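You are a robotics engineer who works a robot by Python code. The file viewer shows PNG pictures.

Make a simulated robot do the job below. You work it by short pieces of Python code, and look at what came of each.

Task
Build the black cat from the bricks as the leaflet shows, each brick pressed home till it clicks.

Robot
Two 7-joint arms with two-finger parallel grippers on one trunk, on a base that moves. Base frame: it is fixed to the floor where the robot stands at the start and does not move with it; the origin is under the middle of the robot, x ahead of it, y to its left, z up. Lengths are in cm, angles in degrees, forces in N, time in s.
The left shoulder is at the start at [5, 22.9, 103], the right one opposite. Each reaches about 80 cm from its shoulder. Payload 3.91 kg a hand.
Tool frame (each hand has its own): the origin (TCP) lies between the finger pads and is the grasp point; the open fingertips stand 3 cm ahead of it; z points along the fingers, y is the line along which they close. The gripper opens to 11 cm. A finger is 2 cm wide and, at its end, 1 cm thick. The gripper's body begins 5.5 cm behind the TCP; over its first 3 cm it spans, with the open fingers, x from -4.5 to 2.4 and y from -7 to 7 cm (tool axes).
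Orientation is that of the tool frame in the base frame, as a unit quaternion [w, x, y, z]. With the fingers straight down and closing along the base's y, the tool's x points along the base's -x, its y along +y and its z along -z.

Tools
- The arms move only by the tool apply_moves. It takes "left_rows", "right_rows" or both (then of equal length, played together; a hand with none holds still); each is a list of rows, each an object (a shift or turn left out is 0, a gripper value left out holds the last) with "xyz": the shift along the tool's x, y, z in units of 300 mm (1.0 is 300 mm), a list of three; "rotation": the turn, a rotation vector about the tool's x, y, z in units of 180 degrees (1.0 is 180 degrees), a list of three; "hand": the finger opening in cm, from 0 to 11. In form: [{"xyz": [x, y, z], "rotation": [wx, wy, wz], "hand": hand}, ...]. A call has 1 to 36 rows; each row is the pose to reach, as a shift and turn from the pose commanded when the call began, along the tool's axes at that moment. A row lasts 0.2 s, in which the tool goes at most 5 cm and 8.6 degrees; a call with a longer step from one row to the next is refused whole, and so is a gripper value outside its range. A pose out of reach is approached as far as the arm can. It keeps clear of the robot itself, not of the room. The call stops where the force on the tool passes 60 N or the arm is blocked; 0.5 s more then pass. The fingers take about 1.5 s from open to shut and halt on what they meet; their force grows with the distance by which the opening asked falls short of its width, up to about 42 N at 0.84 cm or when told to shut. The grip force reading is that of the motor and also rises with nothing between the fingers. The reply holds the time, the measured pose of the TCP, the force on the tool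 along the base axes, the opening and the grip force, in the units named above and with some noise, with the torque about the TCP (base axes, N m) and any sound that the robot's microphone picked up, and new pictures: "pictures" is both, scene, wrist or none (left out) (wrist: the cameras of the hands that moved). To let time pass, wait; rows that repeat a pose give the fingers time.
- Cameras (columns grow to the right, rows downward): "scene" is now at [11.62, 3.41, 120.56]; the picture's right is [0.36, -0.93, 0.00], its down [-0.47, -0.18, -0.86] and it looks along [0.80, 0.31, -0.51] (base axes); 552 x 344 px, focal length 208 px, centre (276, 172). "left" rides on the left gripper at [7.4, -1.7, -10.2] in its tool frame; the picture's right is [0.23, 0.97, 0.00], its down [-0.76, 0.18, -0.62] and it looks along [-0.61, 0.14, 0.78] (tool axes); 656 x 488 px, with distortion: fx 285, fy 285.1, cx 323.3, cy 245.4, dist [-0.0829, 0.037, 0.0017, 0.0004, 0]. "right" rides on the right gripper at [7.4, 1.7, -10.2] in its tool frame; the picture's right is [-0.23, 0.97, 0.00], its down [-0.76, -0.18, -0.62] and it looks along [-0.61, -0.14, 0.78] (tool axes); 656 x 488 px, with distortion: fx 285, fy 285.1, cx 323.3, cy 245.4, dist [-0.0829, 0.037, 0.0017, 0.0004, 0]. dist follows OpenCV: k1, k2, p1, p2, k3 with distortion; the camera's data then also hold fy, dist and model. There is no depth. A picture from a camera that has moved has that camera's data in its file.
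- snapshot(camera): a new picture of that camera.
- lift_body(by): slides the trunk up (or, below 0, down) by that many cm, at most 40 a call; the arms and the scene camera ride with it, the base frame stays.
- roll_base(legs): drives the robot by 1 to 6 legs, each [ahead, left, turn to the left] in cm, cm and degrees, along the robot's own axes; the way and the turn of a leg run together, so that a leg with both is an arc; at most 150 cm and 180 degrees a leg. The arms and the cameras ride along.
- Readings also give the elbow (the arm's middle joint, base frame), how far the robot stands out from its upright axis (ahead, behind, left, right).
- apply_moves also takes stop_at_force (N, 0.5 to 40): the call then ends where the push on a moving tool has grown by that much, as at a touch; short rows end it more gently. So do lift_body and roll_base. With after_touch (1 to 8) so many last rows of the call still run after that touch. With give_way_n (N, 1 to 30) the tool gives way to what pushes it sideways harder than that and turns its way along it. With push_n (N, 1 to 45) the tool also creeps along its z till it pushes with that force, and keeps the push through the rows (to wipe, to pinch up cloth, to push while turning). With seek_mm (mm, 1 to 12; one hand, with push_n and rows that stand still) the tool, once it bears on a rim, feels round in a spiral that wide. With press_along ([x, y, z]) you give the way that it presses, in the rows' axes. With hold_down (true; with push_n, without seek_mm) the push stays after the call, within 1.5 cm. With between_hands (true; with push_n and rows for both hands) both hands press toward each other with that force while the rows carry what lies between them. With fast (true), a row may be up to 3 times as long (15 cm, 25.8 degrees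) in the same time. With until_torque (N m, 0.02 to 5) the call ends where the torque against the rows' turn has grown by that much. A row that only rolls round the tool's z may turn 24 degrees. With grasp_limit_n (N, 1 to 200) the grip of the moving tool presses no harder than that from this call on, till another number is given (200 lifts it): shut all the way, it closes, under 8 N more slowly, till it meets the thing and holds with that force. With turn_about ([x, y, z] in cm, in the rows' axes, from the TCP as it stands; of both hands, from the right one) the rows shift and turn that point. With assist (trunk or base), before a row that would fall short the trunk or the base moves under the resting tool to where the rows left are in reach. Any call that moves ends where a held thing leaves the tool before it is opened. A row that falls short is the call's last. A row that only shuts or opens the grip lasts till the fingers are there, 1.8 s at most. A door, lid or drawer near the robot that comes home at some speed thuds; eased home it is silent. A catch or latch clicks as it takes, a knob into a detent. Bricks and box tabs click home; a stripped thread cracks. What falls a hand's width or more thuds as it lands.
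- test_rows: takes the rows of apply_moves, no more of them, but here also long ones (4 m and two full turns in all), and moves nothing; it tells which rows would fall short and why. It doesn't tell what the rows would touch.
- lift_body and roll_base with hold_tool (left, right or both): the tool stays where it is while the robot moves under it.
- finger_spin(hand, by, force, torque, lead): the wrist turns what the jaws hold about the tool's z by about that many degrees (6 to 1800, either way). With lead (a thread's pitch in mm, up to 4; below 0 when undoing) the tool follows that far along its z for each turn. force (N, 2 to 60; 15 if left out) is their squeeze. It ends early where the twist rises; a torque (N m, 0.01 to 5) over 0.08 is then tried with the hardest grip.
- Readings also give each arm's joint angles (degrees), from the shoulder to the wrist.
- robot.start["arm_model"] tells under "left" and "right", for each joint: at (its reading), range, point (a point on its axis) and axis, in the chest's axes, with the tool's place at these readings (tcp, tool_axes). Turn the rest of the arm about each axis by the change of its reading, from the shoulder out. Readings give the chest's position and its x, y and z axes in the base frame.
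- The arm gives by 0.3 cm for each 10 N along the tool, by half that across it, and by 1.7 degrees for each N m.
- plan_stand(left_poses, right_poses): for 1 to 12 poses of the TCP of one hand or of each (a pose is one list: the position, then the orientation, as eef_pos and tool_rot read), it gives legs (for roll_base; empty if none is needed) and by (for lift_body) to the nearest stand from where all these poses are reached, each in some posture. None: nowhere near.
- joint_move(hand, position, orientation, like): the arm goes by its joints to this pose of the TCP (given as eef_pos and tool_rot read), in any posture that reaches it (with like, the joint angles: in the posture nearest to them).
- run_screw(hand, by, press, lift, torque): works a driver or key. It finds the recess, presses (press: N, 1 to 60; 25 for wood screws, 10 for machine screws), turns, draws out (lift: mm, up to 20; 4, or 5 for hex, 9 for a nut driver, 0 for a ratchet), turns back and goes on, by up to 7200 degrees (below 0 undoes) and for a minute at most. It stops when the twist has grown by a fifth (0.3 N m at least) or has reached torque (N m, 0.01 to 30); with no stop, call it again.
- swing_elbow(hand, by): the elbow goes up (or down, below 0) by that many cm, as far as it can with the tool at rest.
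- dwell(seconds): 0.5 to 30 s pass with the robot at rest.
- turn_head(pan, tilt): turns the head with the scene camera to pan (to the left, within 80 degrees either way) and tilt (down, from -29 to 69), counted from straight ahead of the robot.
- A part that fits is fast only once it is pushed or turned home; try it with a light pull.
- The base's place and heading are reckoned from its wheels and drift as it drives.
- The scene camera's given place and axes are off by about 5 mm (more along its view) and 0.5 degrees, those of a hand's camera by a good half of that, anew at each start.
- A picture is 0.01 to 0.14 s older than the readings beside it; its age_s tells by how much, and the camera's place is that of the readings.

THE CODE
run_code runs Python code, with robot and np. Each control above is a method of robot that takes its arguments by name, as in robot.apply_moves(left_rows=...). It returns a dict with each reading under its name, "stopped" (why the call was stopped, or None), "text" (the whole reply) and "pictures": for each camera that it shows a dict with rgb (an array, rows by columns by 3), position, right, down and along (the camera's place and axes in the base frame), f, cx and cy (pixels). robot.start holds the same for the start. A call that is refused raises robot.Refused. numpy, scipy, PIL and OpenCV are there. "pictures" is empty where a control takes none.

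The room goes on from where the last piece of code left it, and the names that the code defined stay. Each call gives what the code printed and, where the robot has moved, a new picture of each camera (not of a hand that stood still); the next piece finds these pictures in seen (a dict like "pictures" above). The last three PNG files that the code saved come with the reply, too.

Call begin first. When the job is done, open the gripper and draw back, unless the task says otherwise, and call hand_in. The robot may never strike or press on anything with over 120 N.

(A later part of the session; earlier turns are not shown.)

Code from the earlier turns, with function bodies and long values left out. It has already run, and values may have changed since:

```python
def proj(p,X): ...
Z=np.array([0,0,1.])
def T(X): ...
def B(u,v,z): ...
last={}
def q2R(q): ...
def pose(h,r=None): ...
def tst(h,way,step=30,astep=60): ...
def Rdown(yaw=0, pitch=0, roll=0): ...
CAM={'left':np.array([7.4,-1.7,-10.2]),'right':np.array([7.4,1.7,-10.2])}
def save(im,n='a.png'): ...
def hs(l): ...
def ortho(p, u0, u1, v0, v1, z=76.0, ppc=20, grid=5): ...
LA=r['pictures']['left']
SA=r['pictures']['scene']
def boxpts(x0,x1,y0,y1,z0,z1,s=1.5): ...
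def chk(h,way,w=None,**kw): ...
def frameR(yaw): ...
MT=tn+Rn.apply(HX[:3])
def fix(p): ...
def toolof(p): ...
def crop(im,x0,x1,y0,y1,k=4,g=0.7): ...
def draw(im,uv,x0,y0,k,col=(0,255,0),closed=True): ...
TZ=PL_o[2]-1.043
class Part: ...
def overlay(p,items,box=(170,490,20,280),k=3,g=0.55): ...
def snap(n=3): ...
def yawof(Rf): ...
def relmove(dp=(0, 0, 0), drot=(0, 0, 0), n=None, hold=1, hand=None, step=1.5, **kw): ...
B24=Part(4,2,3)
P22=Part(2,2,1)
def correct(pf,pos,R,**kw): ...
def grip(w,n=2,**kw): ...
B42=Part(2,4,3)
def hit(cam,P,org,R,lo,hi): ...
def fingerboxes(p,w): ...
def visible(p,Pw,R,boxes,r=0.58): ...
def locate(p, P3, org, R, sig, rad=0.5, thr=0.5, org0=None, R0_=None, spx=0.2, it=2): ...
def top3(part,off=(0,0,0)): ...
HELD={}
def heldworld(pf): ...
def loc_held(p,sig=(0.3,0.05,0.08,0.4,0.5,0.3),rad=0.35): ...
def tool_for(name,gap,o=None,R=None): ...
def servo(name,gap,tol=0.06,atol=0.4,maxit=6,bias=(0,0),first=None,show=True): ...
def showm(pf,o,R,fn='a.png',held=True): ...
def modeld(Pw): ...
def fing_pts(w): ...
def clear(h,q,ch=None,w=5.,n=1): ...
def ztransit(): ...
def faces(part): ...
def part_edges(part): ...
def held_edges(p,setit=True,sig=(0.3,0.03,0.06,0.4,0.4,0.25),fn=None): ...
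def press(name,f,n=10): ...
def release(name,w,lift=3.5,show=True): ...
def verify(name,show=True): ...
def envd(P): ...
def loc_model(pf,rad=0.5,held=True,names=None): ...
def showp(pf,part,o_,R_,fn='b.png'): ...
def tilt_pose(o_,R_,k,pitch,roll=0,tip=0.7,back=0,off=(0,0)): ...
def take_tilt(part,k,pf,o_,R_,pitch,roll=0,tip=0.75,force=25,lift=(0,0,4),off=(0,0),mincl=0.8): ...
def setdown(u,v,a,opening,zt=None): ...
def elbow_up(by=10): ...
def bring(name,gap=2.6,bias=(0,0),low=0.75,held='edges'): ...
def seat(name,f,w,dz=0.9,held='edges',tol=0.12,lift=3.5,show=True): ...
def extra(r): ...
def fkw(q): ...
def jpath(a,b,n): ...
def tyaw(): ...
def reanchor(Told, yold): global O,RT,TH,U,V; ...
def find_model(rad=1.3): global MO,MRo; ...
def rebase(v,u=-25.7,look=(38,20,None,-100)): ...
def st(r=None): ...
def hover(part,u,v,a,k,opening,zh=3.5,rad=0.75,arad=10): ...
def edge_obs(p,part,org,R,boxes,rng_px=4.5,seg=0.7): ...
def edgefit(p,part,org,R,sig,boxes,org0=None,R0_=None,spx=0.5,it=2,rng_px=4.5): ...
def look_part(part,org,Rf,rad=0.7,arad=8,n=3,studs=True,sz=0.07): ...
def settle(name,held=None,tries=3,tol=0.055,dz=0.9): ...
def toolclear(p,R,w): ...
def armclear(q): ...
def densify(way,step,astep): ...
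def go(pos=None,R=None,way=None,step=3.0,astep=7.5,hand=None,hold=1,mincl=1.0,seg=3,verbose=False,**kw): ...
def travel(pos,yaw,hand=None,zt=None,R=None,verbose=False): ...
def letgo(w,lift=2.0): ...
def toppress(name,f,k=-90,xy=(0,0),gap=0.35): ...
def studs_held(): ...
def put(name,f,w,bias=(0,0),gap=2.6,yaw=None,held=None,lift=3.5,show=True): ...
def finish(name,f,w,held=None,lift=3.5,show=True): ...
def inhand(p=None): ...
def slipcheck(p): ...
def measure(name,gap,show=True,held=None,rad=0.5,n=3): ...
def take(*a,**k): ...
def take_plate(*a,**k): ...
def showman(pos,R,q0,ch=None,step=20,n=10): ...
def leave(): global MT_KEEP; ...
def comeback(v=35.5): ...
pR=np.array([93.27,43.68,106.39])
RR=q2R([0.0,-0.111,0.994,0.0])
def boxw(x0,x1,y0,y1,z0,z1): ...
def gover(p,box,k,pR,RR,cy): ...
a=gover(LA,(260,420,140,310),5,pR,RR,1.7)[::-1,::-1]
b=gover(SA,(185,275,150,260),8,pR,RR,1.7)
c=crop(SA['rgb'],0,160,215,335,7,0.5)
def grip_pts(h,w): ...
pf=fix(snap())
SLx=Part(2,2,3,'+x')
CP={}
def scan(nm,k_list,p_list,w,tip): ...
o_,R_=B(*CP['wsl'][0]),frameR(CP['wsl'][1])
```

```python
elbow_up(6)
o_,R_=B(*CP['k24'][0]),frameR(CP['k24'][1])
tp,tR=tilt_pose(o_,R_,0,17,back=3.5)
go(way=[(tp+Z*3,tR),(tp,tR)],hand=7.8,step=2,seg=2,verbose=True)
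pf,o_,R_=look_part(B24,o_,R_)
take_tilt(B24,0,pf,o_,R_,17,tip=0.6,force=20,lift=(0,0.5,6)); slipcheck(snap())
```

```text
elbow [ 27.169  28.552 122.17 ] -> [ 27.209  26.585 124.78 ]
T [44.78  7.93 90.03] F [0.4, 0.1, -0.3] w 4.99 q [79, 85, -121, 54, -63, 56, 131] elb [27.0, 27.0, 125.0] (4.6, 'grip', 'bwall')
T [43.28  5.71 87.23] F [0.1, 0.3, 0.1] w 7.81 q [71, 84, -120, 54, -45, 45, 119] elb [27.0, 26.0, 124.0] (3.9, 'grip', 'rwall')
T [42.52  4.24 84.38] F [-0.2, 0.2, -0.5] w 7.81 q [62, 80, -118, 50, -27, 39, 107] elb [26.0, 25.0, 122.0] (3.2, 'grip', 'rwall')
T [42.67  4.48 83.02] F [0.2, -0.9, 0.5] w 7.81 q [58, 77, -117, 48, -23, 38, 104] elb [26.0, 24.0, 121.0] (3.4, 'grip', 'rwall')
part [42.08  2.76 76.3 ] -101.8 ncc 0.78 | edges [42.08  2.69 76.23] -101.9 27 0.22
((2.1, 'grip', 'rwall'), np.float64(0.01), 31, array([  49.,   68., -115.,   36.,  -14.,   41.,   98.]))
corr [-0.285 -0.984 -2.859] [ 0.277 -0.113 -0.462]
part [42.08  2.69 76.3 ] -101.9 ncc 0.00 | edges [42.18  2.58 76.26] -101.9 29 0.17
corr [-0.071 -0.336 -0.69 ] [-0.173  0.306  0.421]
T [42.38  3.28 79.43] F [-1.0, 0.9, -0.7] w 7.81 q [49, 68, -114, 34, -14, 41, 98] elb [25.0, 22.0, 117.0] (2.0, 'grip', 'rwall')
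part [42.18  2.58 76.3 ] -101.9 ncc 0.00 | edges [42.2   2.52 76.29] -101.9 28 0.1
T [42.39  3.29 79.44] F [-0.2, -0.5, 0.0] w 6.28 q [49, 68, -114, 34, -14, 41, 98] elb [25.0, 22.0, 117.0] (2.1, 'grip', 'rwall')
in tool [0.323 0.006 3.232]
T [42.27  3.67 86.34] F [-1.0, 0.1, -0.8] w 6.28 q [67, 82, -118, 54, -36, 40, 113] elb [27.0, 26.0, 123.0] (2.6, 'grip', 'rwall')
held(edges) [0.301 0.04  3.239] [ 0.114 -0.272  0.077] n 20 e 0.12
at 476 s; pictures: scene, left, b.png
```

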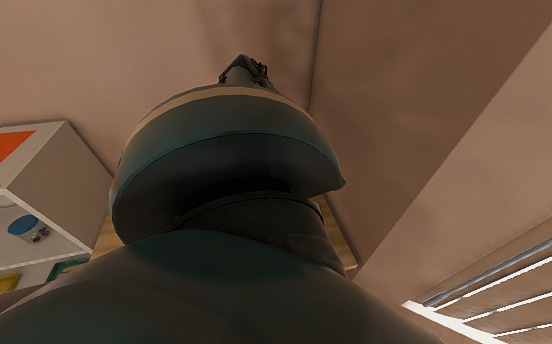

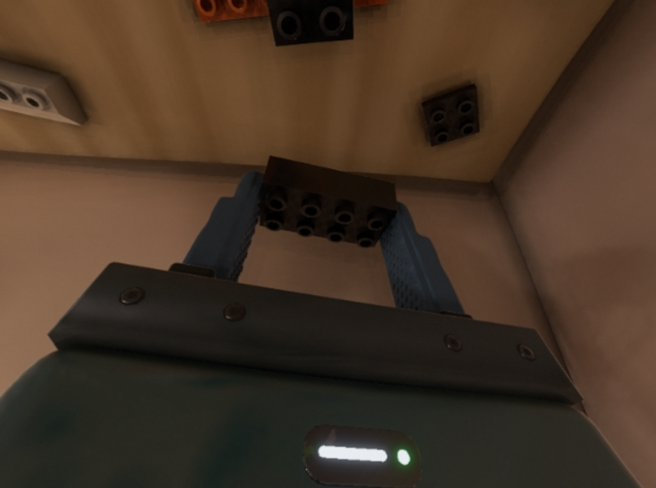

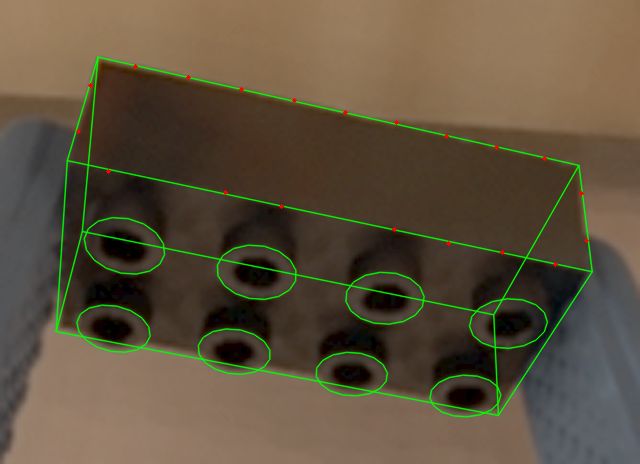

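```python
go(way=[(B(42,5,89),pose('left')[1]),(B(38,20,89),Rdown(-110,8))]); slipcheck(snap())
setdown(37.3,39,-270,7.6,zt=88.5)
h=hover(B24,37.3,39,-270,0,7.6); STG={'k24':(T(h[1]),yawof(h[2]))}
```

```text
T [37.3  38.27 80.64] F [0.0, 0.6, 0.7] w 6.28 q [68, 102, -148, 80, -69, 29, -35] elb [27.0, 36.0, 127.0] (8.9, 'grip', 'model')
STOPPED stopped in row 8 (left hand): the force on the tool changed by as much as was asked; the commanded pose now lies on the row's line, as far along as the tool got
T [37.24 38.38 79.48] F [-1.1, -0.8, -0.7] w 6.28 q [60, 96, -147, 78, -56, 24, -42] elb [27.0, 34.0, 126.0] (7.9, 'grip', 'model')
T [37.31 38.92 83.34] F [-0.8, 0.3, 0.3] w 7.6 q [74, 118, -144, 84, -57, 26, -60] elb [24.0, 44.0, 129.0] (10.8, 'fore', 'leaf')
part [37.38 38.89 76.3 ] 90.0 ncc 0.58 | edges [37.41 38.85 76.26] 89.9 38 0.18
at 496 s; pictures: scene, left, b.png
```

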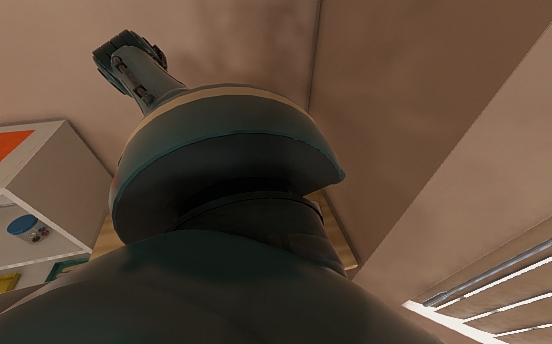

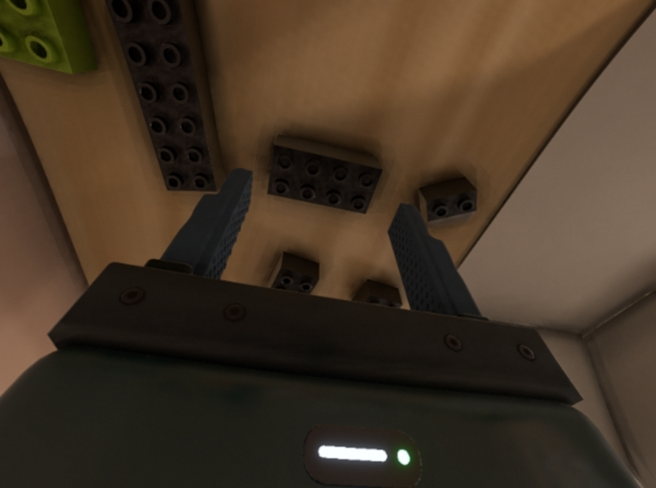

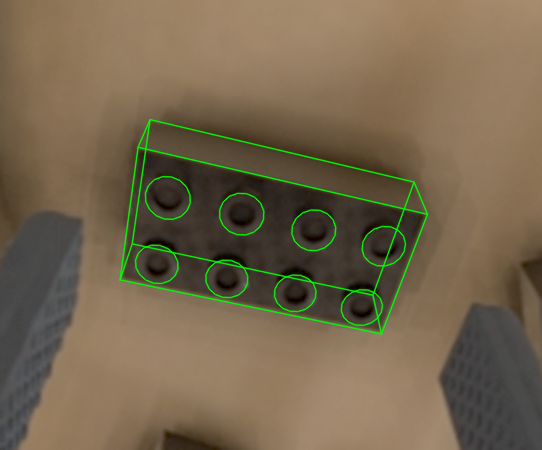

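```python
travel(B(40,18,89),-100,hand=4.8); st(); elbow_up(4)
o_,R_=B(*CP['p22'][0]),frameR(CP['p22'][1])
tp,tR=tilt_pose(o_,R_,-80,20,tip=0.4,back=3.2)
go(way=[(B(46,8,88),Rdown(-70,10)),(tp+Z*2,tR),(tp,tR)],step=2,seg=3,verbose=True)
pf,o_,R_=look_part(P22,o_,R_); showp(pf,P22,o_,R_)
tp,tR=tilt_pose(o_,R_,-80,20,tip=0.4); print(toolclear(tp,tR,4.8),tst('left',[(tp,tR)],step=2),chk('left',[(tp,tR)]))
```

```text
T [40.19 17.82 88.94] F [-0.4, 0.0, -0.6] w 4.8 q [5, 103, -69, 80, -50, 35, 130] elb [27.0, 30.0, 132.0] (9.5, 'grip', 'bwall')
elbow [ 27.318  30.445 131.75 ] -> [ 26.615  26.678 132.89 ]
T [40.2  17.82 88.93] F [0.1, 0.2, -0.1] w 4.8 q [-23, 108, -52, 81, -29, 29, 117] elb [27.0, 27.0, 133.0] (9.4, 'grip', 'bwall')
T [43.   13.05 88.4 ] F [-0.8, 0.7, 0.6] w 4.8 q [-32, 102, -35, 69, -33, 34, 133] elb [27.0, 26.0, 130.0] (6.6, 'grip', 'bwall')
T [45.92  7.92 88.03] F [-0.7, 0.2, -1.0] w 4.8 q [-14, 84, -20, 56, -70, 49, 159] elb [27.0, 30.0, 122.0] (3.7, 'grip', 'bwall')
T [48.61  5.65 84.33] F [0.8, -0.2, 0.0] w 4.8 q [10, 78, -46, 47, -70, 36, 172] elb [26.0, 28.0, 119.0] (2.2, 'grip', 'bwall')
T [48.81  5.79 82.34] F [0.2, 0.8, -0.2] w 4.8 q [14, 74, -50, 41, -68, 35, 168] elb [26.0, 27.0, 117.0] (1.8, 'grip', 'bwall')
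part [49.88  4.1  76.3 ] 26.1 ncc 0.77 | edges [49.87  4.09 76.3 ] 26.9 13 0.12
(1.2, 'grip', 'bwall') every row is in reach ((1.2, 'grip', 'bwall'), np.float64(0.01), 8, array([ 25.,  61., -48.,  19., -70.,  40., 154.]))
at 513 s; pictures: scene, left, b.png
```

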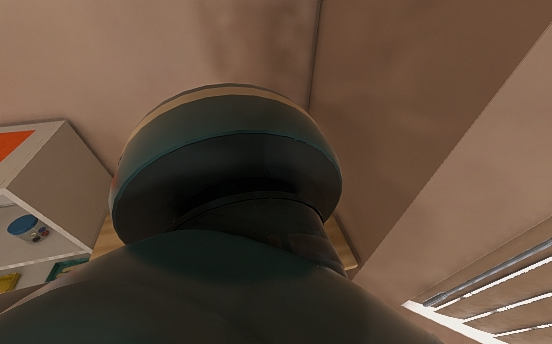

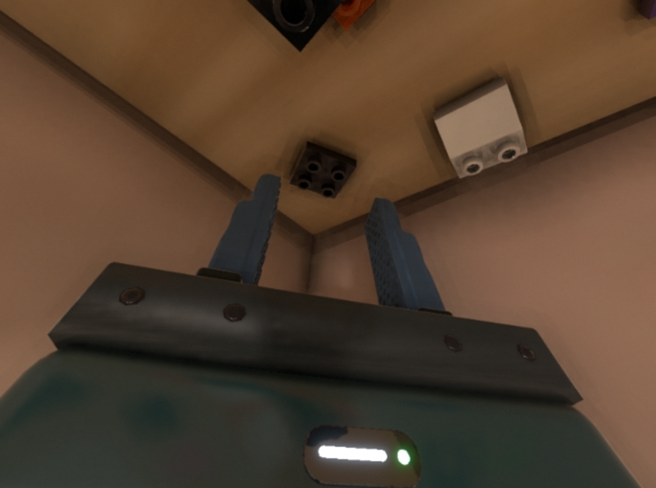

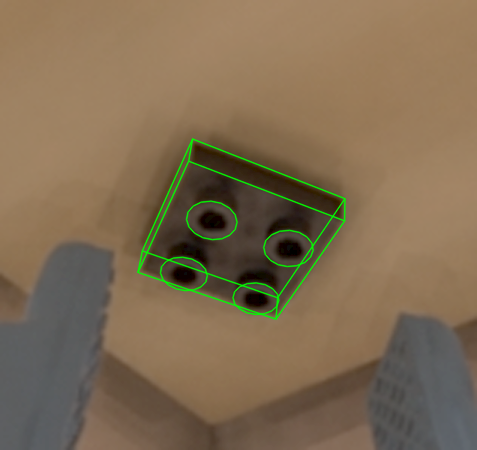

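```python
elbow_up(3)
pf,o_,R_=look_part(P22,o_,R_)
correct(pf,*tilt_pose(o_,R_,-80,20,tip=0.4,back=0.9),step=1.0,hold=2,stop_at_force=4); st(); assert not last['stopped']
pf,o_,R_=look_part(P22,o_,R_)
correct(pf,*tilt_pose(o_,R_,-80,20,tip=0.38),step=0.2,hold=2,stop_at_force=2.5); st()
pf,o_,R_=look_part(P22,o_,R_)
r=grip(0,2,grasp_limit_n=15); st(); extra(r)
pf,o_,R_=look_part(P22,o_,frameR(yawof(R_)+10),0.5,6); showp(pf,P22,o_,R_,'a.png')
t_,Rt=toolof(pf); HELD.clear(); HELD.update(part=P22,o=Rt.inv().apply(o_-t_),R=Rt.inv()*R_,k=-90); HELD.update(o0=HELD['o'].copy(),R0=HELD['R']); print(HELD['o'])
slipcheck(snap())
r=relmove(Z*1.5,step=0.7); st(); extra(r); slipcheck(snap()); held_edges(snap(),sig=(0.2,0.1,0.2,1,2,1),fn='b.png')
```

```text
elbow [ 26.07   26.944 116.85 ] -> [ 26.321  24.458 119.22 ]
T [48.74  5.77 82.14] F [0.3, 0.6, 1.0] w 4.8 q [44, 76, -102, 41, -38, 28, 159] elb [26.0, 24.0, 119.0] (1.8, 'grip', 'bwall')
part [49.8   4.22 76.3 ] 26.0 ncc 0.75 | edges [49.77  4.21 76.3 ] 26.8 13 0.12
corr [ 0.345 -0.712 -2.099] [-0.011  0.082 -0.311]
T [49.08  5.21 80.18] F [0.6, 0.8, 0.1] w 4.8 q [40, 69, -98, 30, -32, 31, 153] elb [25.0, 23.0, 116.0] (1.5, 'grip', 'bwall')
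part [49.85  4.04 76.3 ] 26.8 ncc 0.75 | edges [49.85  4.04 76.28] 26.9 23 0.09
corr [ 0.279 -0.413 -1.054] [-0.071  0.073 -0.157]
STOPPED stopped in row 7 (left hand): the force on the tool changed by as much as was asked; the commanded pose now lies on the row's line, as far along as the tool got
T [49.39  4.91 79.09] F [0.7, -0.5, -0.4] w 4.8 q [37, 63, -95, 20, -29, 36, 148] elb [23.0, 22.0, 114.0] (1.2, 'grip', 'bwall')
part [49.89  4.17 76.3 ] 26.0 ncc 0.76 | edges [49.91  4.15 76.28] 26.8 22 0.1
T [49.38  4.92 79.08] F [0.1, 0.0, 0.2] w 3.09 q [37, 63, -95, 20, -29, 36, 148] elb [23.0, 22.0, 114.0] (1.2, 'grip', 'bwall')
part [50.17  3.98 76.3 ] 36.8 ncc 0.72 | edges [50.16  3.97 76.3 ] 37.1 9 0.11
[-0.077  0.028  3.056]
T [49.45  4.92 80.66] F [-0.1, -0.1, 0.6] w 3.08 q [40, 68, -97, 29, -33, 33, 152] elb [25.0, 22.0, 116.0] (1.1, 'grip', 'bwall')
held(edges) [-0.118  0.033  3.071] [ 0.03  -0.887 -0.053] n 9 e 0.09
at 521 s; pictures: scene, left, a.png, b.png
```

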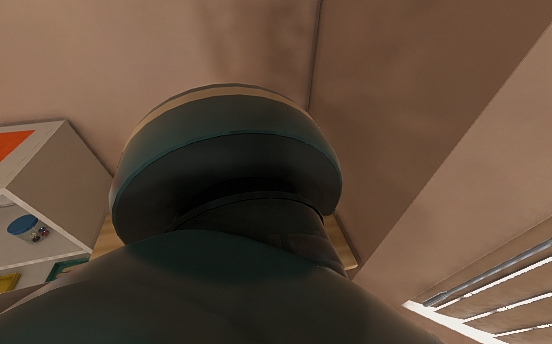

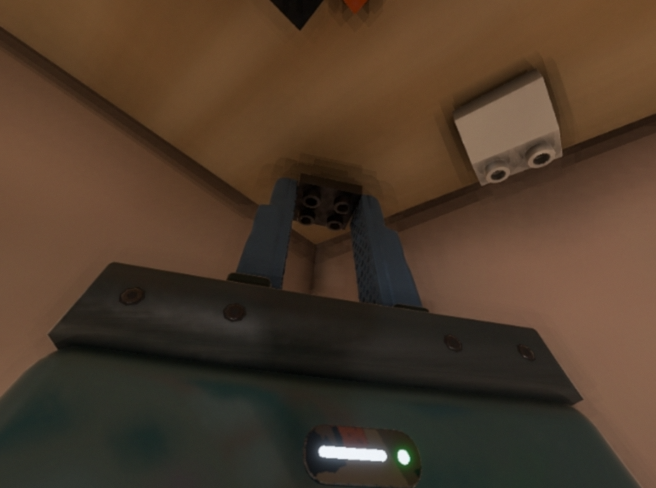

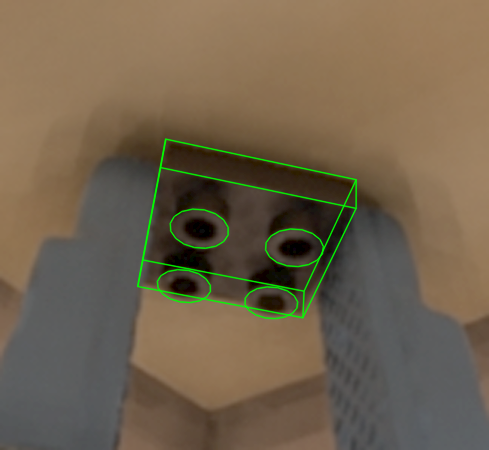

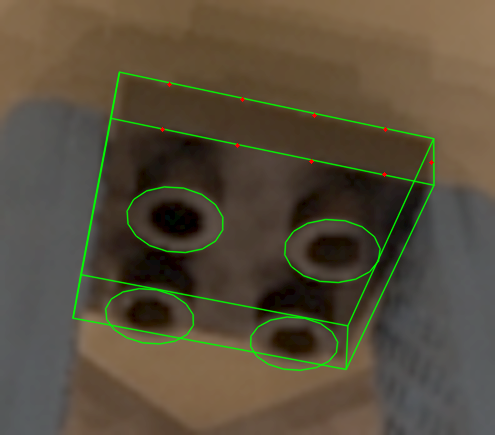

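```python
R0_=pose('left')[1]
go(way=[(B(48.6,5.8,84),R0_),(B(47,8,88.5),Rdown(-70,20)),(B(44,16,88.5),Rdown(-90,20))],step=2,verbose=False); st(); slipcheck(snap())
setdown(44,28.2,0,4.8,zt=86)
h=hover(P22,44,28.2,0,-90,4.8); STG['p22']=(T(h[1]),yawof(h[2]))
```

```text
T [44.13 16.16 88.42] F [0.0, 0.1, -0.5] w 3.08 q [52, 101, -111, 70, -21, 32, 104] elb [27.0, 34.0, 128.0] (5.5, 'grip', 'bwall')
T [44.01 29.28 80.56] F [0.1, 0.0, -0.2] w 3.09 q [43, 86, -148, 58, 56, 43, 46] elb [27.0, 30.0, 123.0] (6.1, 'grip', 'bwall')
STOPPED stopped in row 9 (left hand): the force on the tool changed by as much as was asked; the commanded pose now lies on the row's line, as far along as the tool got
T [44.12 29.46 79.2 ] F [0.1, -0.3, 0.5] w 3.09 q [29, 83, -136, 54, 57, 44, 47] elb [27.0, 30.0, 121.0] (6.0, 'grip', 'bwall')
T [43.94 28.09 82.21] F [-0.3, -0.2, 0.9] w 4.81 q [2, 93, -86, 64, -13, 29, 101] elb [27.0, 31.0, 126.0] (6.2, 'grip', 'bwall')
part [44.24 28.16 76.3 ] -0.0 ncc 0.58 | edges [44.2  28.23 76.28] -0.2 15 0.13
at 537 s; pictures: scene, left, b.png
```

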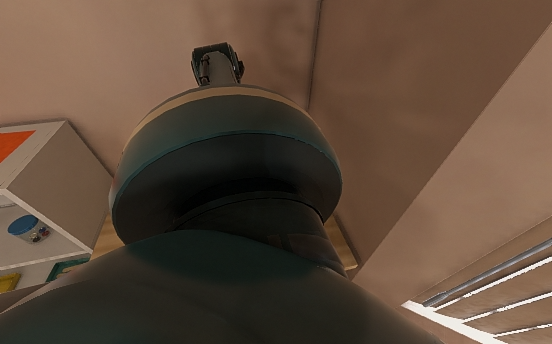

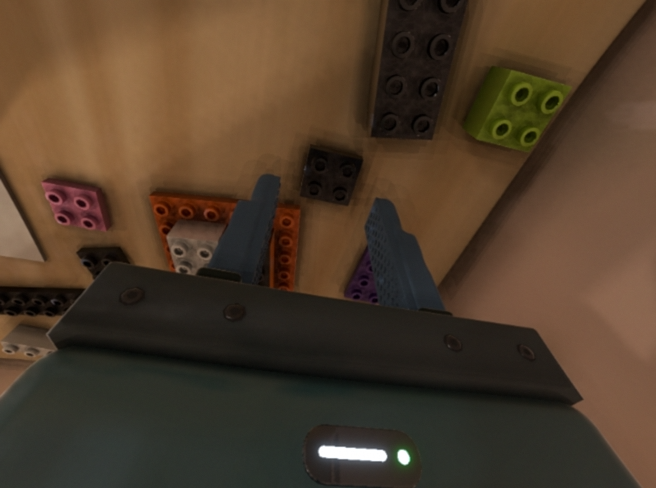

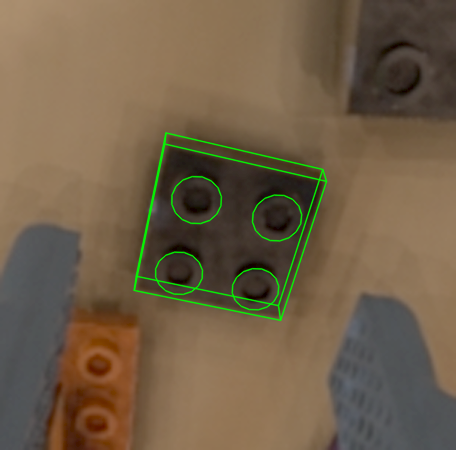

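```python
travel(B(40,20,89),-361,hand=4.8); st()
o_,R_=B(*CP['wsl'][0]),frameR(CP['wsl'][1])
tp,tR=tilt_pose(o_,R_,90,15,tip=0.5,back=3.2)
go(way=[(B(49,13,87.5),Rdown(-1,12)),(tp,tR)],step=2,seg=3,verbose=True)
pf=fix(snap())
for LIP in (0.3,0.4,0.5,0.64):
    o2,R2,ne,e,ob=edgefit(pf,SLx,o_,R_,[0.3,0.3,0.07,0.1,0.1,3],fingerboxes(pf,4.6),it=3); print(LIP,T(o2),yawof(R2),ne,e)
LIP=0.4
save(overlay(pf,[(SLx,o2,R2,(0,255,0))],(280,380,110,220),6),'b.png')
```

```text
T [39.72 19.97 88.96] F [0.9, 0.4, -1.2] w 4.81 q [38, 105, -95, 84, -63, 38, -126] elb [27.0, 35.0, 131.0] (9.5, 'grip', 'leaf')
T [44.43 16.53 88.24] F [0.0, 0.7, -0.8] w 4.81 q [38, 98, -91, 72, -67, 41, -125] elb [27.0, 32.0, 128.0] (7.3, 'grip', 'bwall')
T [48.94 12.98 87.67] F [0.6, 0.3, 0.2] w 4.81 q [39, 90, -87, 58, -73, 43, -125] elb [27.0, 29.0, 125.0] (3.5, 'grip', 'bwall')
T [50.63 12.84 82.44] F [-0.2, 0.0, -0.1] w 4.81 q [34, 78, -88, 43, -66, 38, -132] elb [27.0, 27.0, 120.0] (2.1, 'grip', 'bwall')
0.3 [51.878 12.575 76.269] -92.66539758497693 12 0.16055154940961874
0.4 [51.879 12.571 76.268] -92.51154768871817 12 0.1503747095381234
0.5 [51.9   12.568 76.268] -92.24080331353477 16 0.28607796110251793
0.64 [51.894 12.561 76.266] -91.84254683264697 16 0.1699470188878362
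at 553 s; pictures: scene, left, b.png
```

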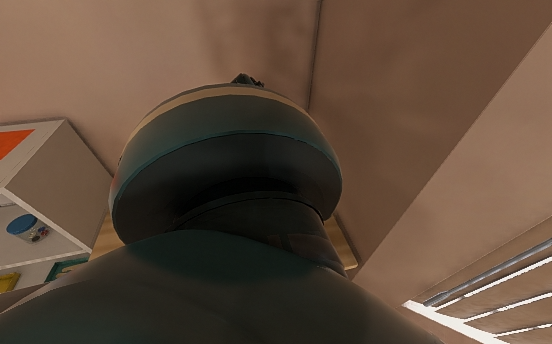

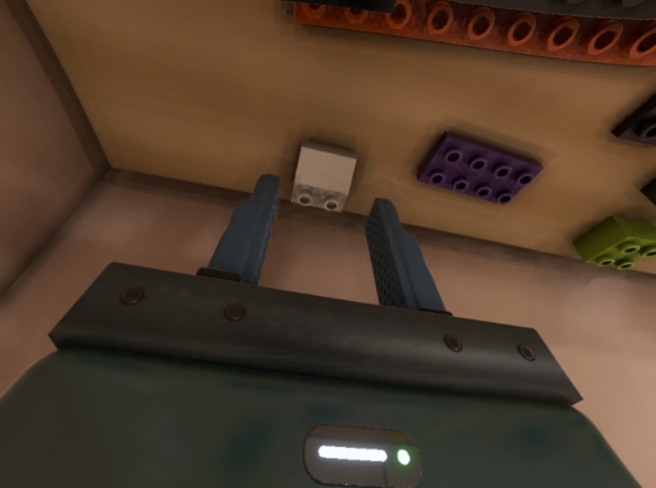

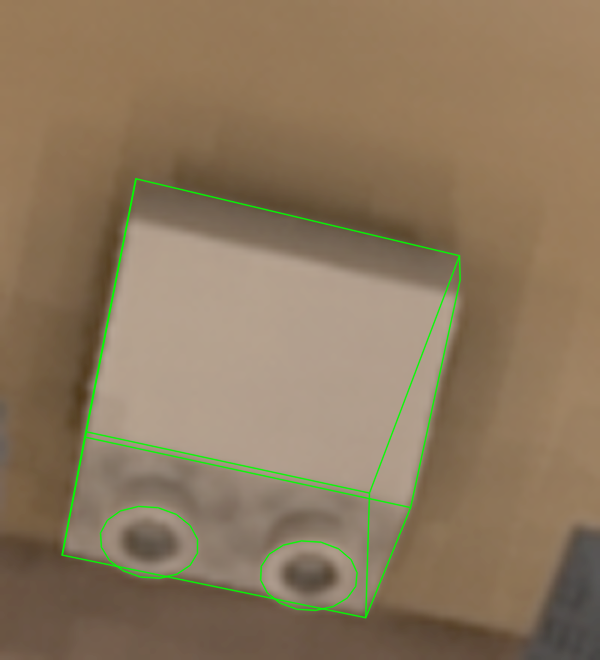

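```python
LIP=0.62
pf,o_,R_=look_part(SLx,o2,frameR(-92),studs=False)
take_tilt(SLx,90,pf,o_,R_,15,tip=0.5,force=20,lift=(-1.0,0,6)); slipcheck(snap())
go(B(42,20,88.5),pose('left')[1]); st()
HELD['k']=-270
setdown(37.3,31,-5,4.8,zt=87)
h=hover(SLx,37.3,31,-5,-90,4.8)
```

```text
part [51.89 12.56 76.3 ] -92.0 ncc 0.00 | edges [51.9  12.56 76.27] -91.9 16 0.19
((1.4, 'grip', 'bwall'), np.float64(0.02), 25, array([  31.,   69.,  -85.,   27.,  -59.,   39., -142.]))
corr [ 0.471 -0.167 -2.302] [ 0.096 -0.161 -0.403]
part [51.9  12.56 76.3 ] -91.9 ncc 0.00 | edges [51.88 12.59 76.26] -92.2 17 0.34
corr [ 0.152  0.121 -0.824] [-0.386  0.137 -0.277]
T [51.12 12.71 79.33] F [-1.1, 0.8, -0.3] w 4.81 q [32, 70, -90, 28, -56, 38, -142] elb [25.0, 24.0, 116.0] (1.6, 'grip', 'bwall')
part [51.88 12.59 76.3 ] -92.2 ncc 0.00 | edges [51.98 12.58 76.27] -92.0 17 0.2
T [51.13 12.71 79.33] F [0.7, -0.5, 0.2] w 3.08 q [32, 70, -90, 29, -55, 38, -143] elb [25.0, 24.0, 116.0] (1.6, 'grip', 'bwall')
in tool [ 0.085 -0.004  3.133]
T [50.16 12.78 86.2 ] F [-0.4, -0.3, -0.2] w 3.08 q [42, 86, -92, 54, -73, 39, -126] elb [27.0, 28.0, 123.0] (2.5, 'grip', 'bwall')
held(edges) [0.094 0.039 3.154] [ 0.066  0.234 -0.057] n 11 e 0.05
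T [41.93 20.07 88.54] F [-0.4, 0.3, -0.1] w 3.08 q [36, 105, -95, 90, -94, 29, -98] elb [27.0, 35.0, 131.0] (10.2, 'grip', 'leaf')
T [37.15 30.18 80.57] F [0.5, -0.5, 0.8] w 3.08 q [34, 95, -110, 81, -71, 32, -30] elb [27.0, 32.0, 127.0] (6.3, 'grip', 'model')
STOPPED stopped in row 9 (left hand): the force on the tool changed by as much as was asked; the commanded pose now lies on the row's line, as far along as the tool got
T [37.21 30.15 79.22] F [-0.4, -1.1, 0.9] w 3.08 q [33, 93, -110, 78, -69, 30, -31] elb [28.0, 31.0, 126.0] (5.1, 'grip', 'model')
T [37.46 30.82 83.47] F [0.1, 0.3, 0.2] w 4.82 q [11, 102, -98, 86, -11, 16, 93] elb [27.0, 32.0, 131.0] (9.9, 'grip', 'model')
part [37.24 30.65 76.3 ] -4.8 ncc 0.79 | edges [37.24 30.66 76.3 ] -4.9 21 0.16
at 582 s; pictures: scene, left, b.png
```

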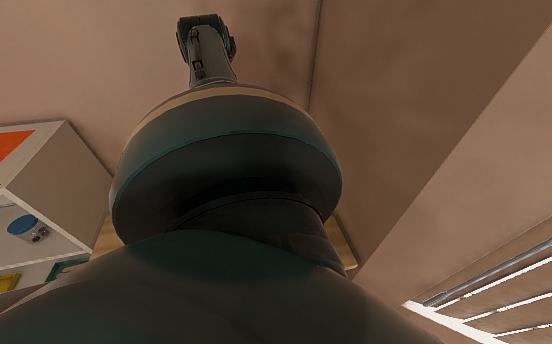

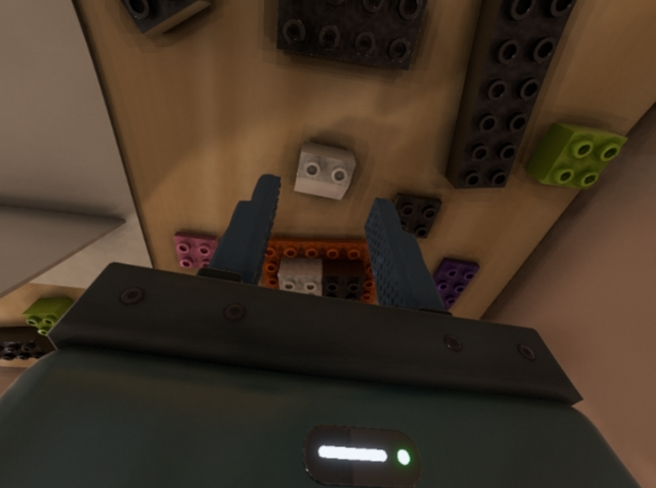

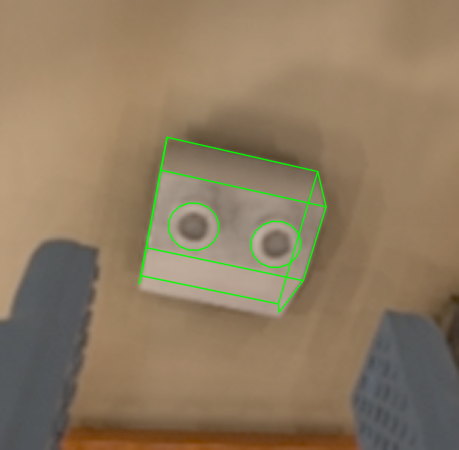

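```python
take(SLx,-90,*h,tip=0.25)
put('wsl',20,4.4)
```

```text
((5.9, 'grip', 'model'), np.float64(0.0), 46, array([  13.,   94., -101.,   79.,   -7.,   15.,   91.]))
corr [-0.104 -0.131 -3.705] [ 0.017 -0.003  0.215]
part [37.24 30.66 76.3 ] -4.9 ncc 0.00 | edges [37.23 30.71 76.29] -4.6 22 0.24
corr [-0.054 -0.142 -0.547] [ 0.018 -0.047  0.499]
T [37.2  30.8  79.23] F [0.3, -0.3, -0.5] w 4.82 q [12, 94, -101, 79, -6, 15, 90] elb [27.0, 31.0, 127.0] (5.8, 'grip', 'model')
part [37.23 30.71 76.3 ] -4.6 ncc 0.00 | edges [37.24 30.78 76.28] -4.7 22 0.18
in tool [-0.073  0.038  2.881] [0.07  0.003 0.062]
held(edges) [-0.078  0.027  2.882] [-0.011  0.016  0.03 ] n 15 e 0.13
T [37.47 30.69 83.2 ] F [-0.2, 0.4, -0.9] w 3.09 q [14, 102, -100, 86, -15, 16, 98] elb [27.0, 32.0, 131.0] (9.8, 'grip', 'model')
held(edges) [-0.061  0.021  2.872] [-0.032 -0.022  0.026] n 15 e 0.19
T [41.28 11.37 86.7 ] F [0.0, 0.1, 0.1] w 3.09 q [-20, 90, -26, 67, -67, 48, 153] elb [28.0, 30.0, 125.0] (8.0, 'wrist', 'rwall')
model [38.956 17.318 77.071] yaw 6.01 n 16/16 e 0.18
  >> wsl offset [-0.19   0.136  2.413] rot [-0.26  0.18 -0.41]
model [39.059 17.426 76.978] yaw 5.95 n 15/15 e 0.13
  >> wsl offset [-0.073  0.07   0.836] rot [-0.32  0.16  0.07]
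STOPPED stopped in row 9 (left hand): the force on the tool changed by as much as was asked; the commanded pose now lies on the row's line, as far along as the tool got
model [38.947 17.274 76.981] yaw 5.99 n 14/14 e 0.22
  >> wsl offset [-0.01   0.171  0.355] rot [-0.36  0.14  0.08]
STOPPED stopped in row 4 (left hand): the force on the tool changed by as much as was asked; the commanded pose now lies on the row's line, as far along as the tool got
model [39.073 17.406 76.973] yaw 5.60 n 15/15 e 0.12
  >> wsl offset [0.036 0.017 0.267] rot [-0.26  0.06  0.58]
T [41.38 11.15 84.59] F [-0.8, 1.1, 2.2] w 3.09 q [-15, 83, -25, 63, -76, 52, 154] elb [27.0, 31.0, 122.0] (7.8, 'wrist', 'rwall')
T [41.23 11.08 84.34] F [-3.1, 2.5, 20.2] w 3.09 q [-13, 81, -25, 61, -78, 53, 154] elb [27.0, 30.0, 121.0] (7.7, 'upper', 'prop1')
  * ['heard: click']
model [39.063 17.328 77.039] yaw 5.48 n 14/14 e 0.19
  >> wsl offset [ 0.042  0.025 -0.059] rot [-0.19  0.23  0.68]
unload [-0.69, 0.51, 2.76] [-0.1, 0.3, 2.2] None
T [41.28 11.29 87.56] F [0.7, -0.1, -0.9] w 4.38 q [-21, 93, -28, 68, -63, 47, 153] elb [28.0, 29.0, 127.0] (8.0, 'wrist', 'rwall')
model [39.193 17.319 77.014] yaw 5.45 n 16/16 e 0.17
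  verify wsl [ 0.005 -0.003  0.037] [-0.038  0.408  0.079] 22 0.09
at 607 s; pictures: scene, left, b.png, a.png
```

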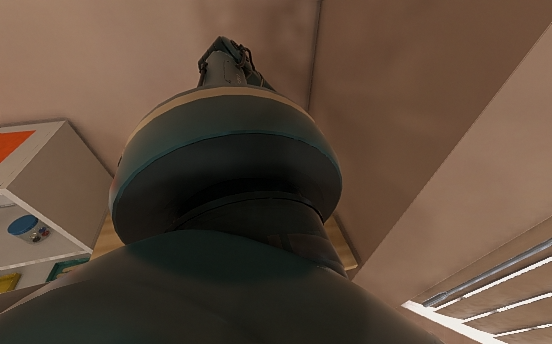

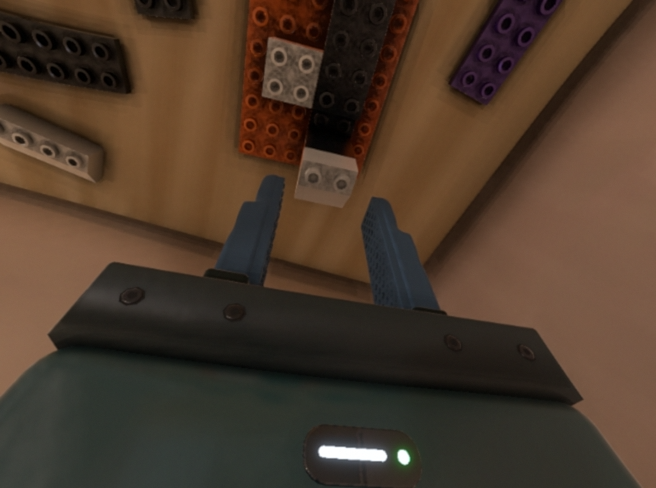

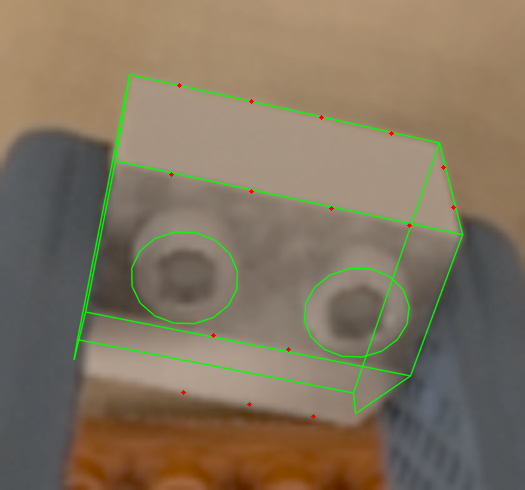

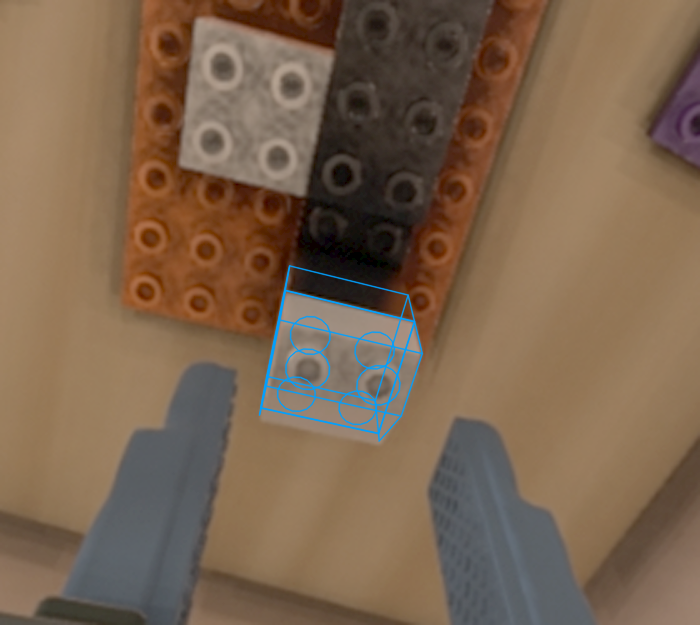

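```python
_finish=finish
def finish(name,f,w,held=None,lift=3.5,show=True):
    if f>24: r=grip(0,1,grasp_limit_n=38); extra(r); print('grip',r['left_grasp_force'])
    return _finish(name,f,w,held,lift,show)
h=hover(B42,37.4,38.9,0,-90,7.8)
take(B42,-90,*h,tip=0.3,studs=True)
put('k24a',28,7.6)
```

```text
T [37.4  38.86 83.23] F [0.7, 0.9, -0.4] w 7.8 q [47, 106, -138, 83, -1, 17, 79] elb [27.0, 37.0, 130.0] (11.4, 'fore', 'leaf')
part [37.49 38.77 76.3 ] 0.0 ncc 0.58 | edges [37.49 38.79 76.24] -0.1 39 0.22
((9.9, 'upper', 'prop1'), np.float64(0.02), 2, array([  43.,   93., -145.,   76.,   37.,   20.,   52.]))
corr [-0.008 -0.075 -3.472] [ 0.203  0.264 -0.251]
part [37.39 38.85 76.3 ] 0.3 ncc 0.60 | edges [37.38 38.85 76.27] 0.0 30 0.06
corr [ 0.15  -0.004 -0.571] [-0.049 -0.251  0.225]
T [37.53 38.98 79.44] F [-0.7, 0.1, -0.1] w 7.8 q [46, 93, -148, 76, 38, 20, 50] elb [27.0, 32.0, 126.0] (10.0, 'upper', 'prop1')
part [37.38 38.67 76.3 ] 0.0 ncc 0.60 | edges [37.39 38.68 76.26] -0.1 29 0.04
in tool [-0.14  -0.077  3.01 ] [ 0.314 -0.023 -0.163]
held(edges) [-0.136  0.019  3.019] [ 0.002 -0.031  0.011] n 22 e 0.03
T [37.54 38.95 83.1 ] F [-0.9, 0.4, -0.5] w 6.29 q [34, 102, -130, 83, 18, 18, 64] elb [27.0, 35.0, 130.0] (11.5, 'upper', 'prop1')
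held(edges) [-0.154  0.027  3.04 ] [ 0.024 -0.119  0.032] n 22 e 0.07
T [38.87 20.72 84.44] F [0.3, 1.2, -0.5] w 6.29 q [-42, 105, -42, 80, -15, 21, 120] elb [27.0, 25.0, 131.0] (7.2, 'grip', 'model')
model [39.059 17.409 76.865] yaw 5.67 n 12/12 e 0.16
  >> k24a offset [0.055 0.121 2.529] rot [-0.08 -0.02 -0.22]
model [38.989 17.329 77.009] yaw 5.77 n 10/10 e 0.18
  >> k24a offset [0.119 0.084 0.876] rot [-0.04  0.07  0.15]
model [39.039 17.405 76.927] yaw 5.78 n 9/10 e 0.20
  >> k24a offset [0.012 0.021 0.759] rot [-0.15  0.01  0.1 ]
STOPPED stopped in row 7 (left hand): the force on the tool changed by as much as was asked; the commanded pose now lies on the row's line, as far along as the tool got
model [39.014 17.328 76.98 ] yaw 5.90 n 8/10 e 0.22
  >> k24a offset [ 0.081 -0.002  0.241] rot [ 0.01  0.05 -0.04]
STOPPED stopped in row 4 (left hand): the force on the tool changed by as much as was asked; the commanded pose now lies on the row's line, as far along as the tool got
model [39.112 17.394 76.939] yaw 5.90 n 10/11 e 0.24
  >> k24a offset [0.079 0.007 0.236] rot [0.01 0.03 0.07]
STOPPED stopped in row 5 (left hand): the force on the tool changed by as much as was asked; the commanded pose now lies on the row's line, as far along as the tool got
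model [39.052 17.464 77.013] yaw 5.70 n 10/11 e 0.27
  >> k24a offset [0.079 0.008 0.236] rot [0.08 0.06 0.12]
T [38.73 20.64 82.14] F [-0.9, 1.8, 2.2] w 6.29 q [-50, 100, -31, 77, -24, 21, 127] elb [27.0, 26.0, 129.0] (5.2, 'grip', 'model')
grip 40.8
T [38.68 20.74 81.89] F [-3.6, 4.7, 27.4] w 6.25 q [-54, 99, -26, 75, -27, 22, 129] elb [27.0, 26.0, 128.0] (5.1, 'grip', 'model')
  * ['heard: click']
model [38.924 17.431 76.891] yaw 5.51 n 10/11 e 0.18
  >> k24a offset [ 0.079  0.013 -0.091] rot [ 0.23  0.31 -0.07]
unload [-0.69, 0.68, 2.48] [-0.1, -0.7, -1.8] None
T [38.47 20.55 85.24] F [-0.3, 0.2, -0.3] w 7.66 q [-39, 106, -45, 82, -15, 21, 121] elb [27.0, 25.0, 132.0] (7.9, 'grip', 'model')
model [39.054 17.485 76.974] yaw 5.57 n 18/20 e 0.19
  verify k24a [ 0.021  0.    -0.064] [-0.168  0.638 -0.011] 37 0.26
at 643 s; pictures: scene, left, b.png, a.png
```

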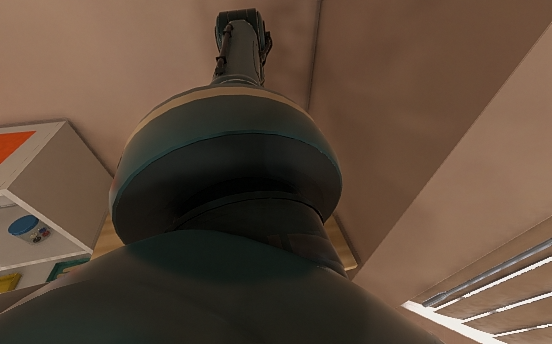

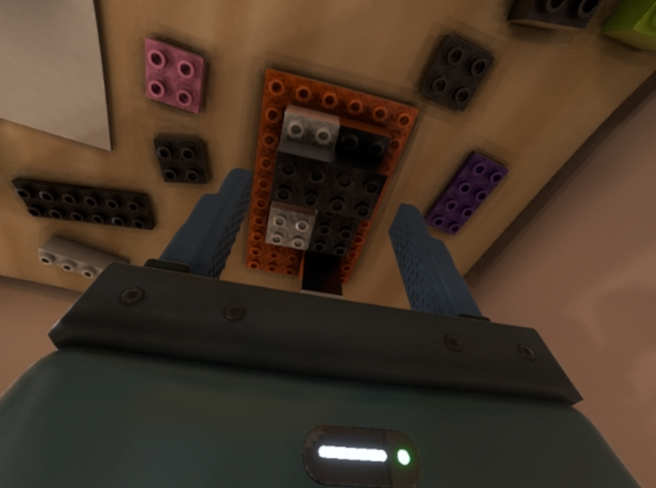

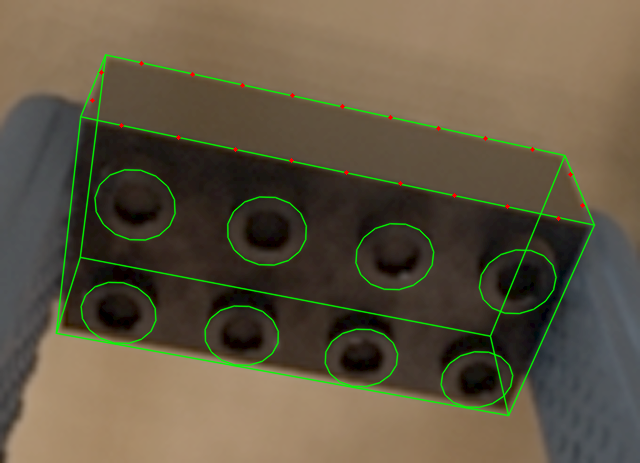

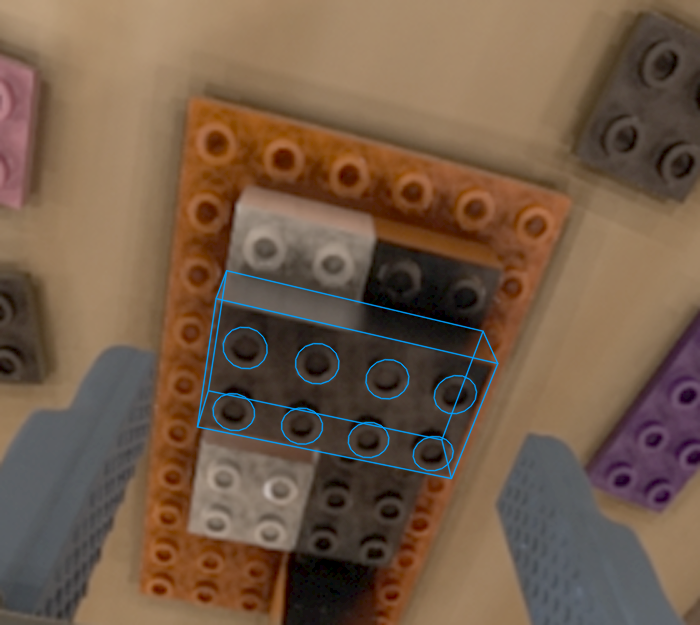

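```python
travel(B(38,22,91),-100); 
rebase(46,look=(38,22,None,-100))
h=hover(B42,38,49.6,-101.6,-90,7.8)
```

```text
base (array([-25.737,  46.298]), np.float64(-89.56973270601495)) None
T [38.4  22.14 92.52] F [0.0, 1.2, -0.3] w 7.66 q [-40, 120, -38, 84, -15, 29, 116] elb [25.0, 31.0, 137.0] (11.1, 'grip', 'bwall')
coarse shift [-0.05   0.022  0.   ] -2.344933967002305e-06 0.72 0.57 14
model [39.014 17.536 77.042] yaw 5.56 n 26/28 e 0.19
base now (array([-25.699,  46.289]), np.float64(-89.56206193949413))
T [37.91 49.48 83.29] F [-0.1, 0.8, 0.0] w 7.75 q [55, 108, -140, 84, -19, 17, -8] elb [27.0, 49.0, 130.0] (8.2, 'grip', 'bwall')
part [37.84 49.62 76.3 ] -101.1 ncc 0.58 | edges [37.89 49.61 76.25] -101.6 38 0.19
at 656 s; pictures: scene, right, left, c.png, b.png
```

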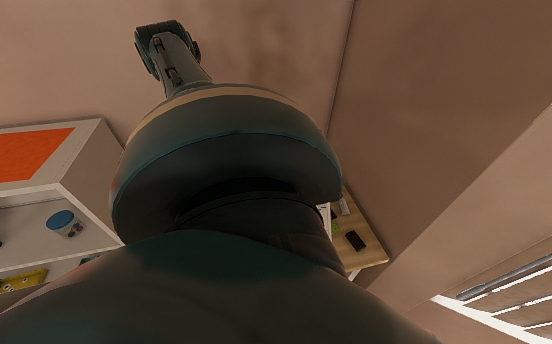

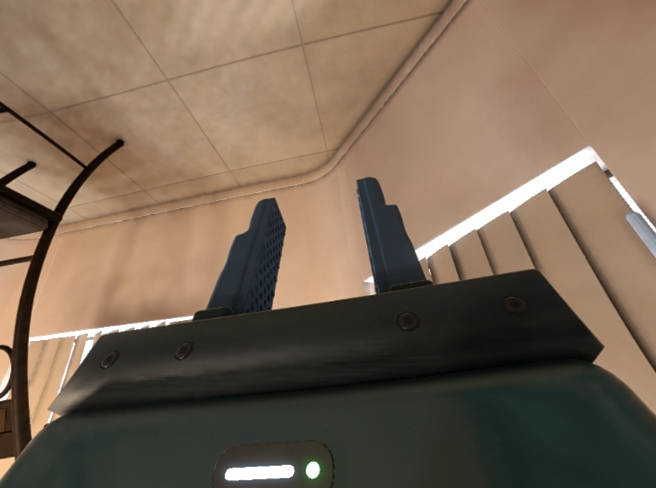

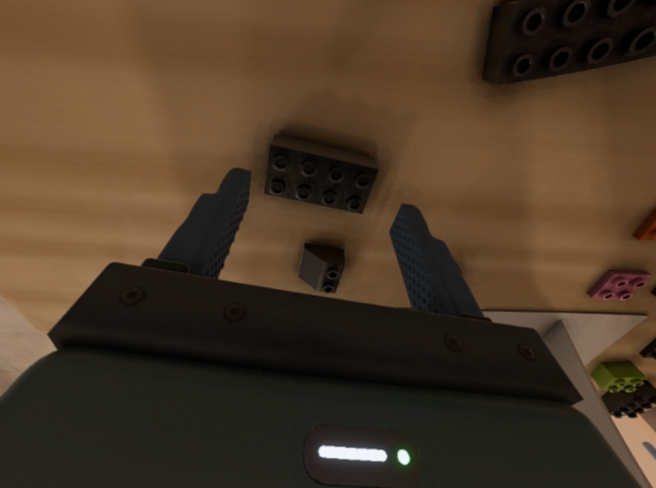

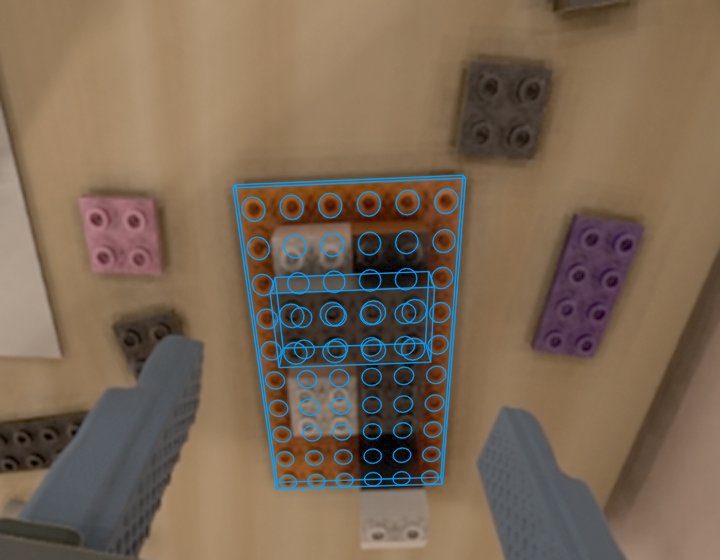

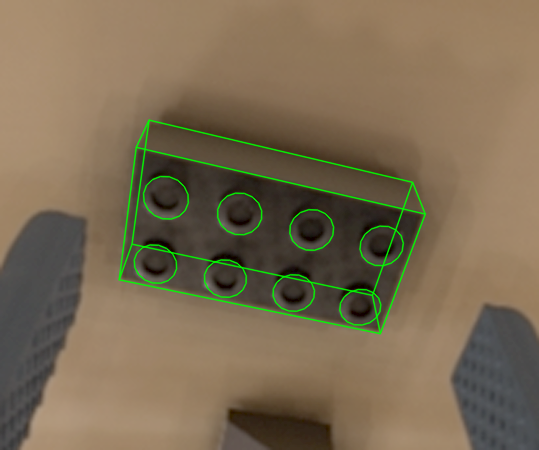

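```python
def unbias(dz=0.07):
    d=HELD['o']-[0,0,1.2]-MT; sh=-dz*d/d[2]; HELD['o']=HELD['o']+sh; HELD['o0']=HELD['o0']+sh; HELD.pop('ref',None); slipcheck(snap())
take(B42,-90,*h,tip=0.3,studs=True); unbias()
put('k24b',28,7.6,bias=(0.09,0),gap=2.9)
```

```text
((8.1, 'grip', 'bwall'), np.float64(0.02), 3, array([  42.,   93., -144.,   77.,   39.,   20.,  -52.]))
corr [-0.04   0.295 -3.58 ] [-0.016  0.124 -0.268]
part [38.04 49.67 76.3 ] -101.2 ncc 0.64 | edges [38.04 49.67 76.23] -101.6 27 0.38
corr [ 0.015 -0.113 -0.317] [-0.19  -0.328  0.329]
T [37.93 49.89 79.27] F [0.5, -0.5, -0.6] w 7.75 q [45, 93, -148, 76, 40, 20, -53] elb [28.0, 43.0, 126.0] (8.1, 'grip', 'bwall')
part [37.93 49.67 76.3 ] -101.6 ncc 0.63 | edges [37.93 49.67 76.24] -101.7 22 0.22
in tool [-0.034  0.156  3.006] [ 0.289 -0.074  0.063]
held(edges) [-0.037  0.018  3.015] [0.009 0.033 0.008] n 18 e 0.08
T [37.94 49.81 83.22] F [0.5, 0.0, -0.6] w 6.35 q [31, 102, -128, 83, 23, 18, -42] elb [28.0, 45.0, 130.0] (8.0, 'grip', 'bwall')
held(edges) [-0.062  0.026  3.038] [ 0.022 -0.139  0.034] n 22 e 0.09
Traceback (most recent call last):
  File "code110", line 5, in <module>
    put('k24b',28,7.6,bias=(0.09,0),gap=2.9)
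    ~~~^^^^^^^^^^^^^^^^^^^^^^^^^^^^^^^^^^^^^
  File "code83", line 6, in put
    travel(tp+MRo.apply([bias[0]*1.5,bias[1]*1.5,0]),y,R=tR); st()
    ~~~~~~^^^^^^^^^^^^^^^^^^^^^^^^^^^^^^^^^^^^^^^^^^^^^^^^^^
  File "code78", line 39, in travel
    if zt-pos[2]>0.2: r=go(pos,R,step=1.5,verbose=verbose)
                        ~~^^^^^^^^^^^^^^^^^^^^^^^^^^^^^^^^
  File "code78", line 28, in go
    if 'every row' not in t: raise RuntimeError(t)
                             ^^^^^^^^^^^^^^^^^^^^^
RuntimeError: left hand would fall short: row 3 (row 3: joint 1 at its end (1 is at the shoulder); short by 0.6 cm and 0.0 degrees; another posture of the arm reaches the last pose; with assist the robot looks for a place from which the rows are in reach)
at 668 s; pictures: scene, left, b.png
```

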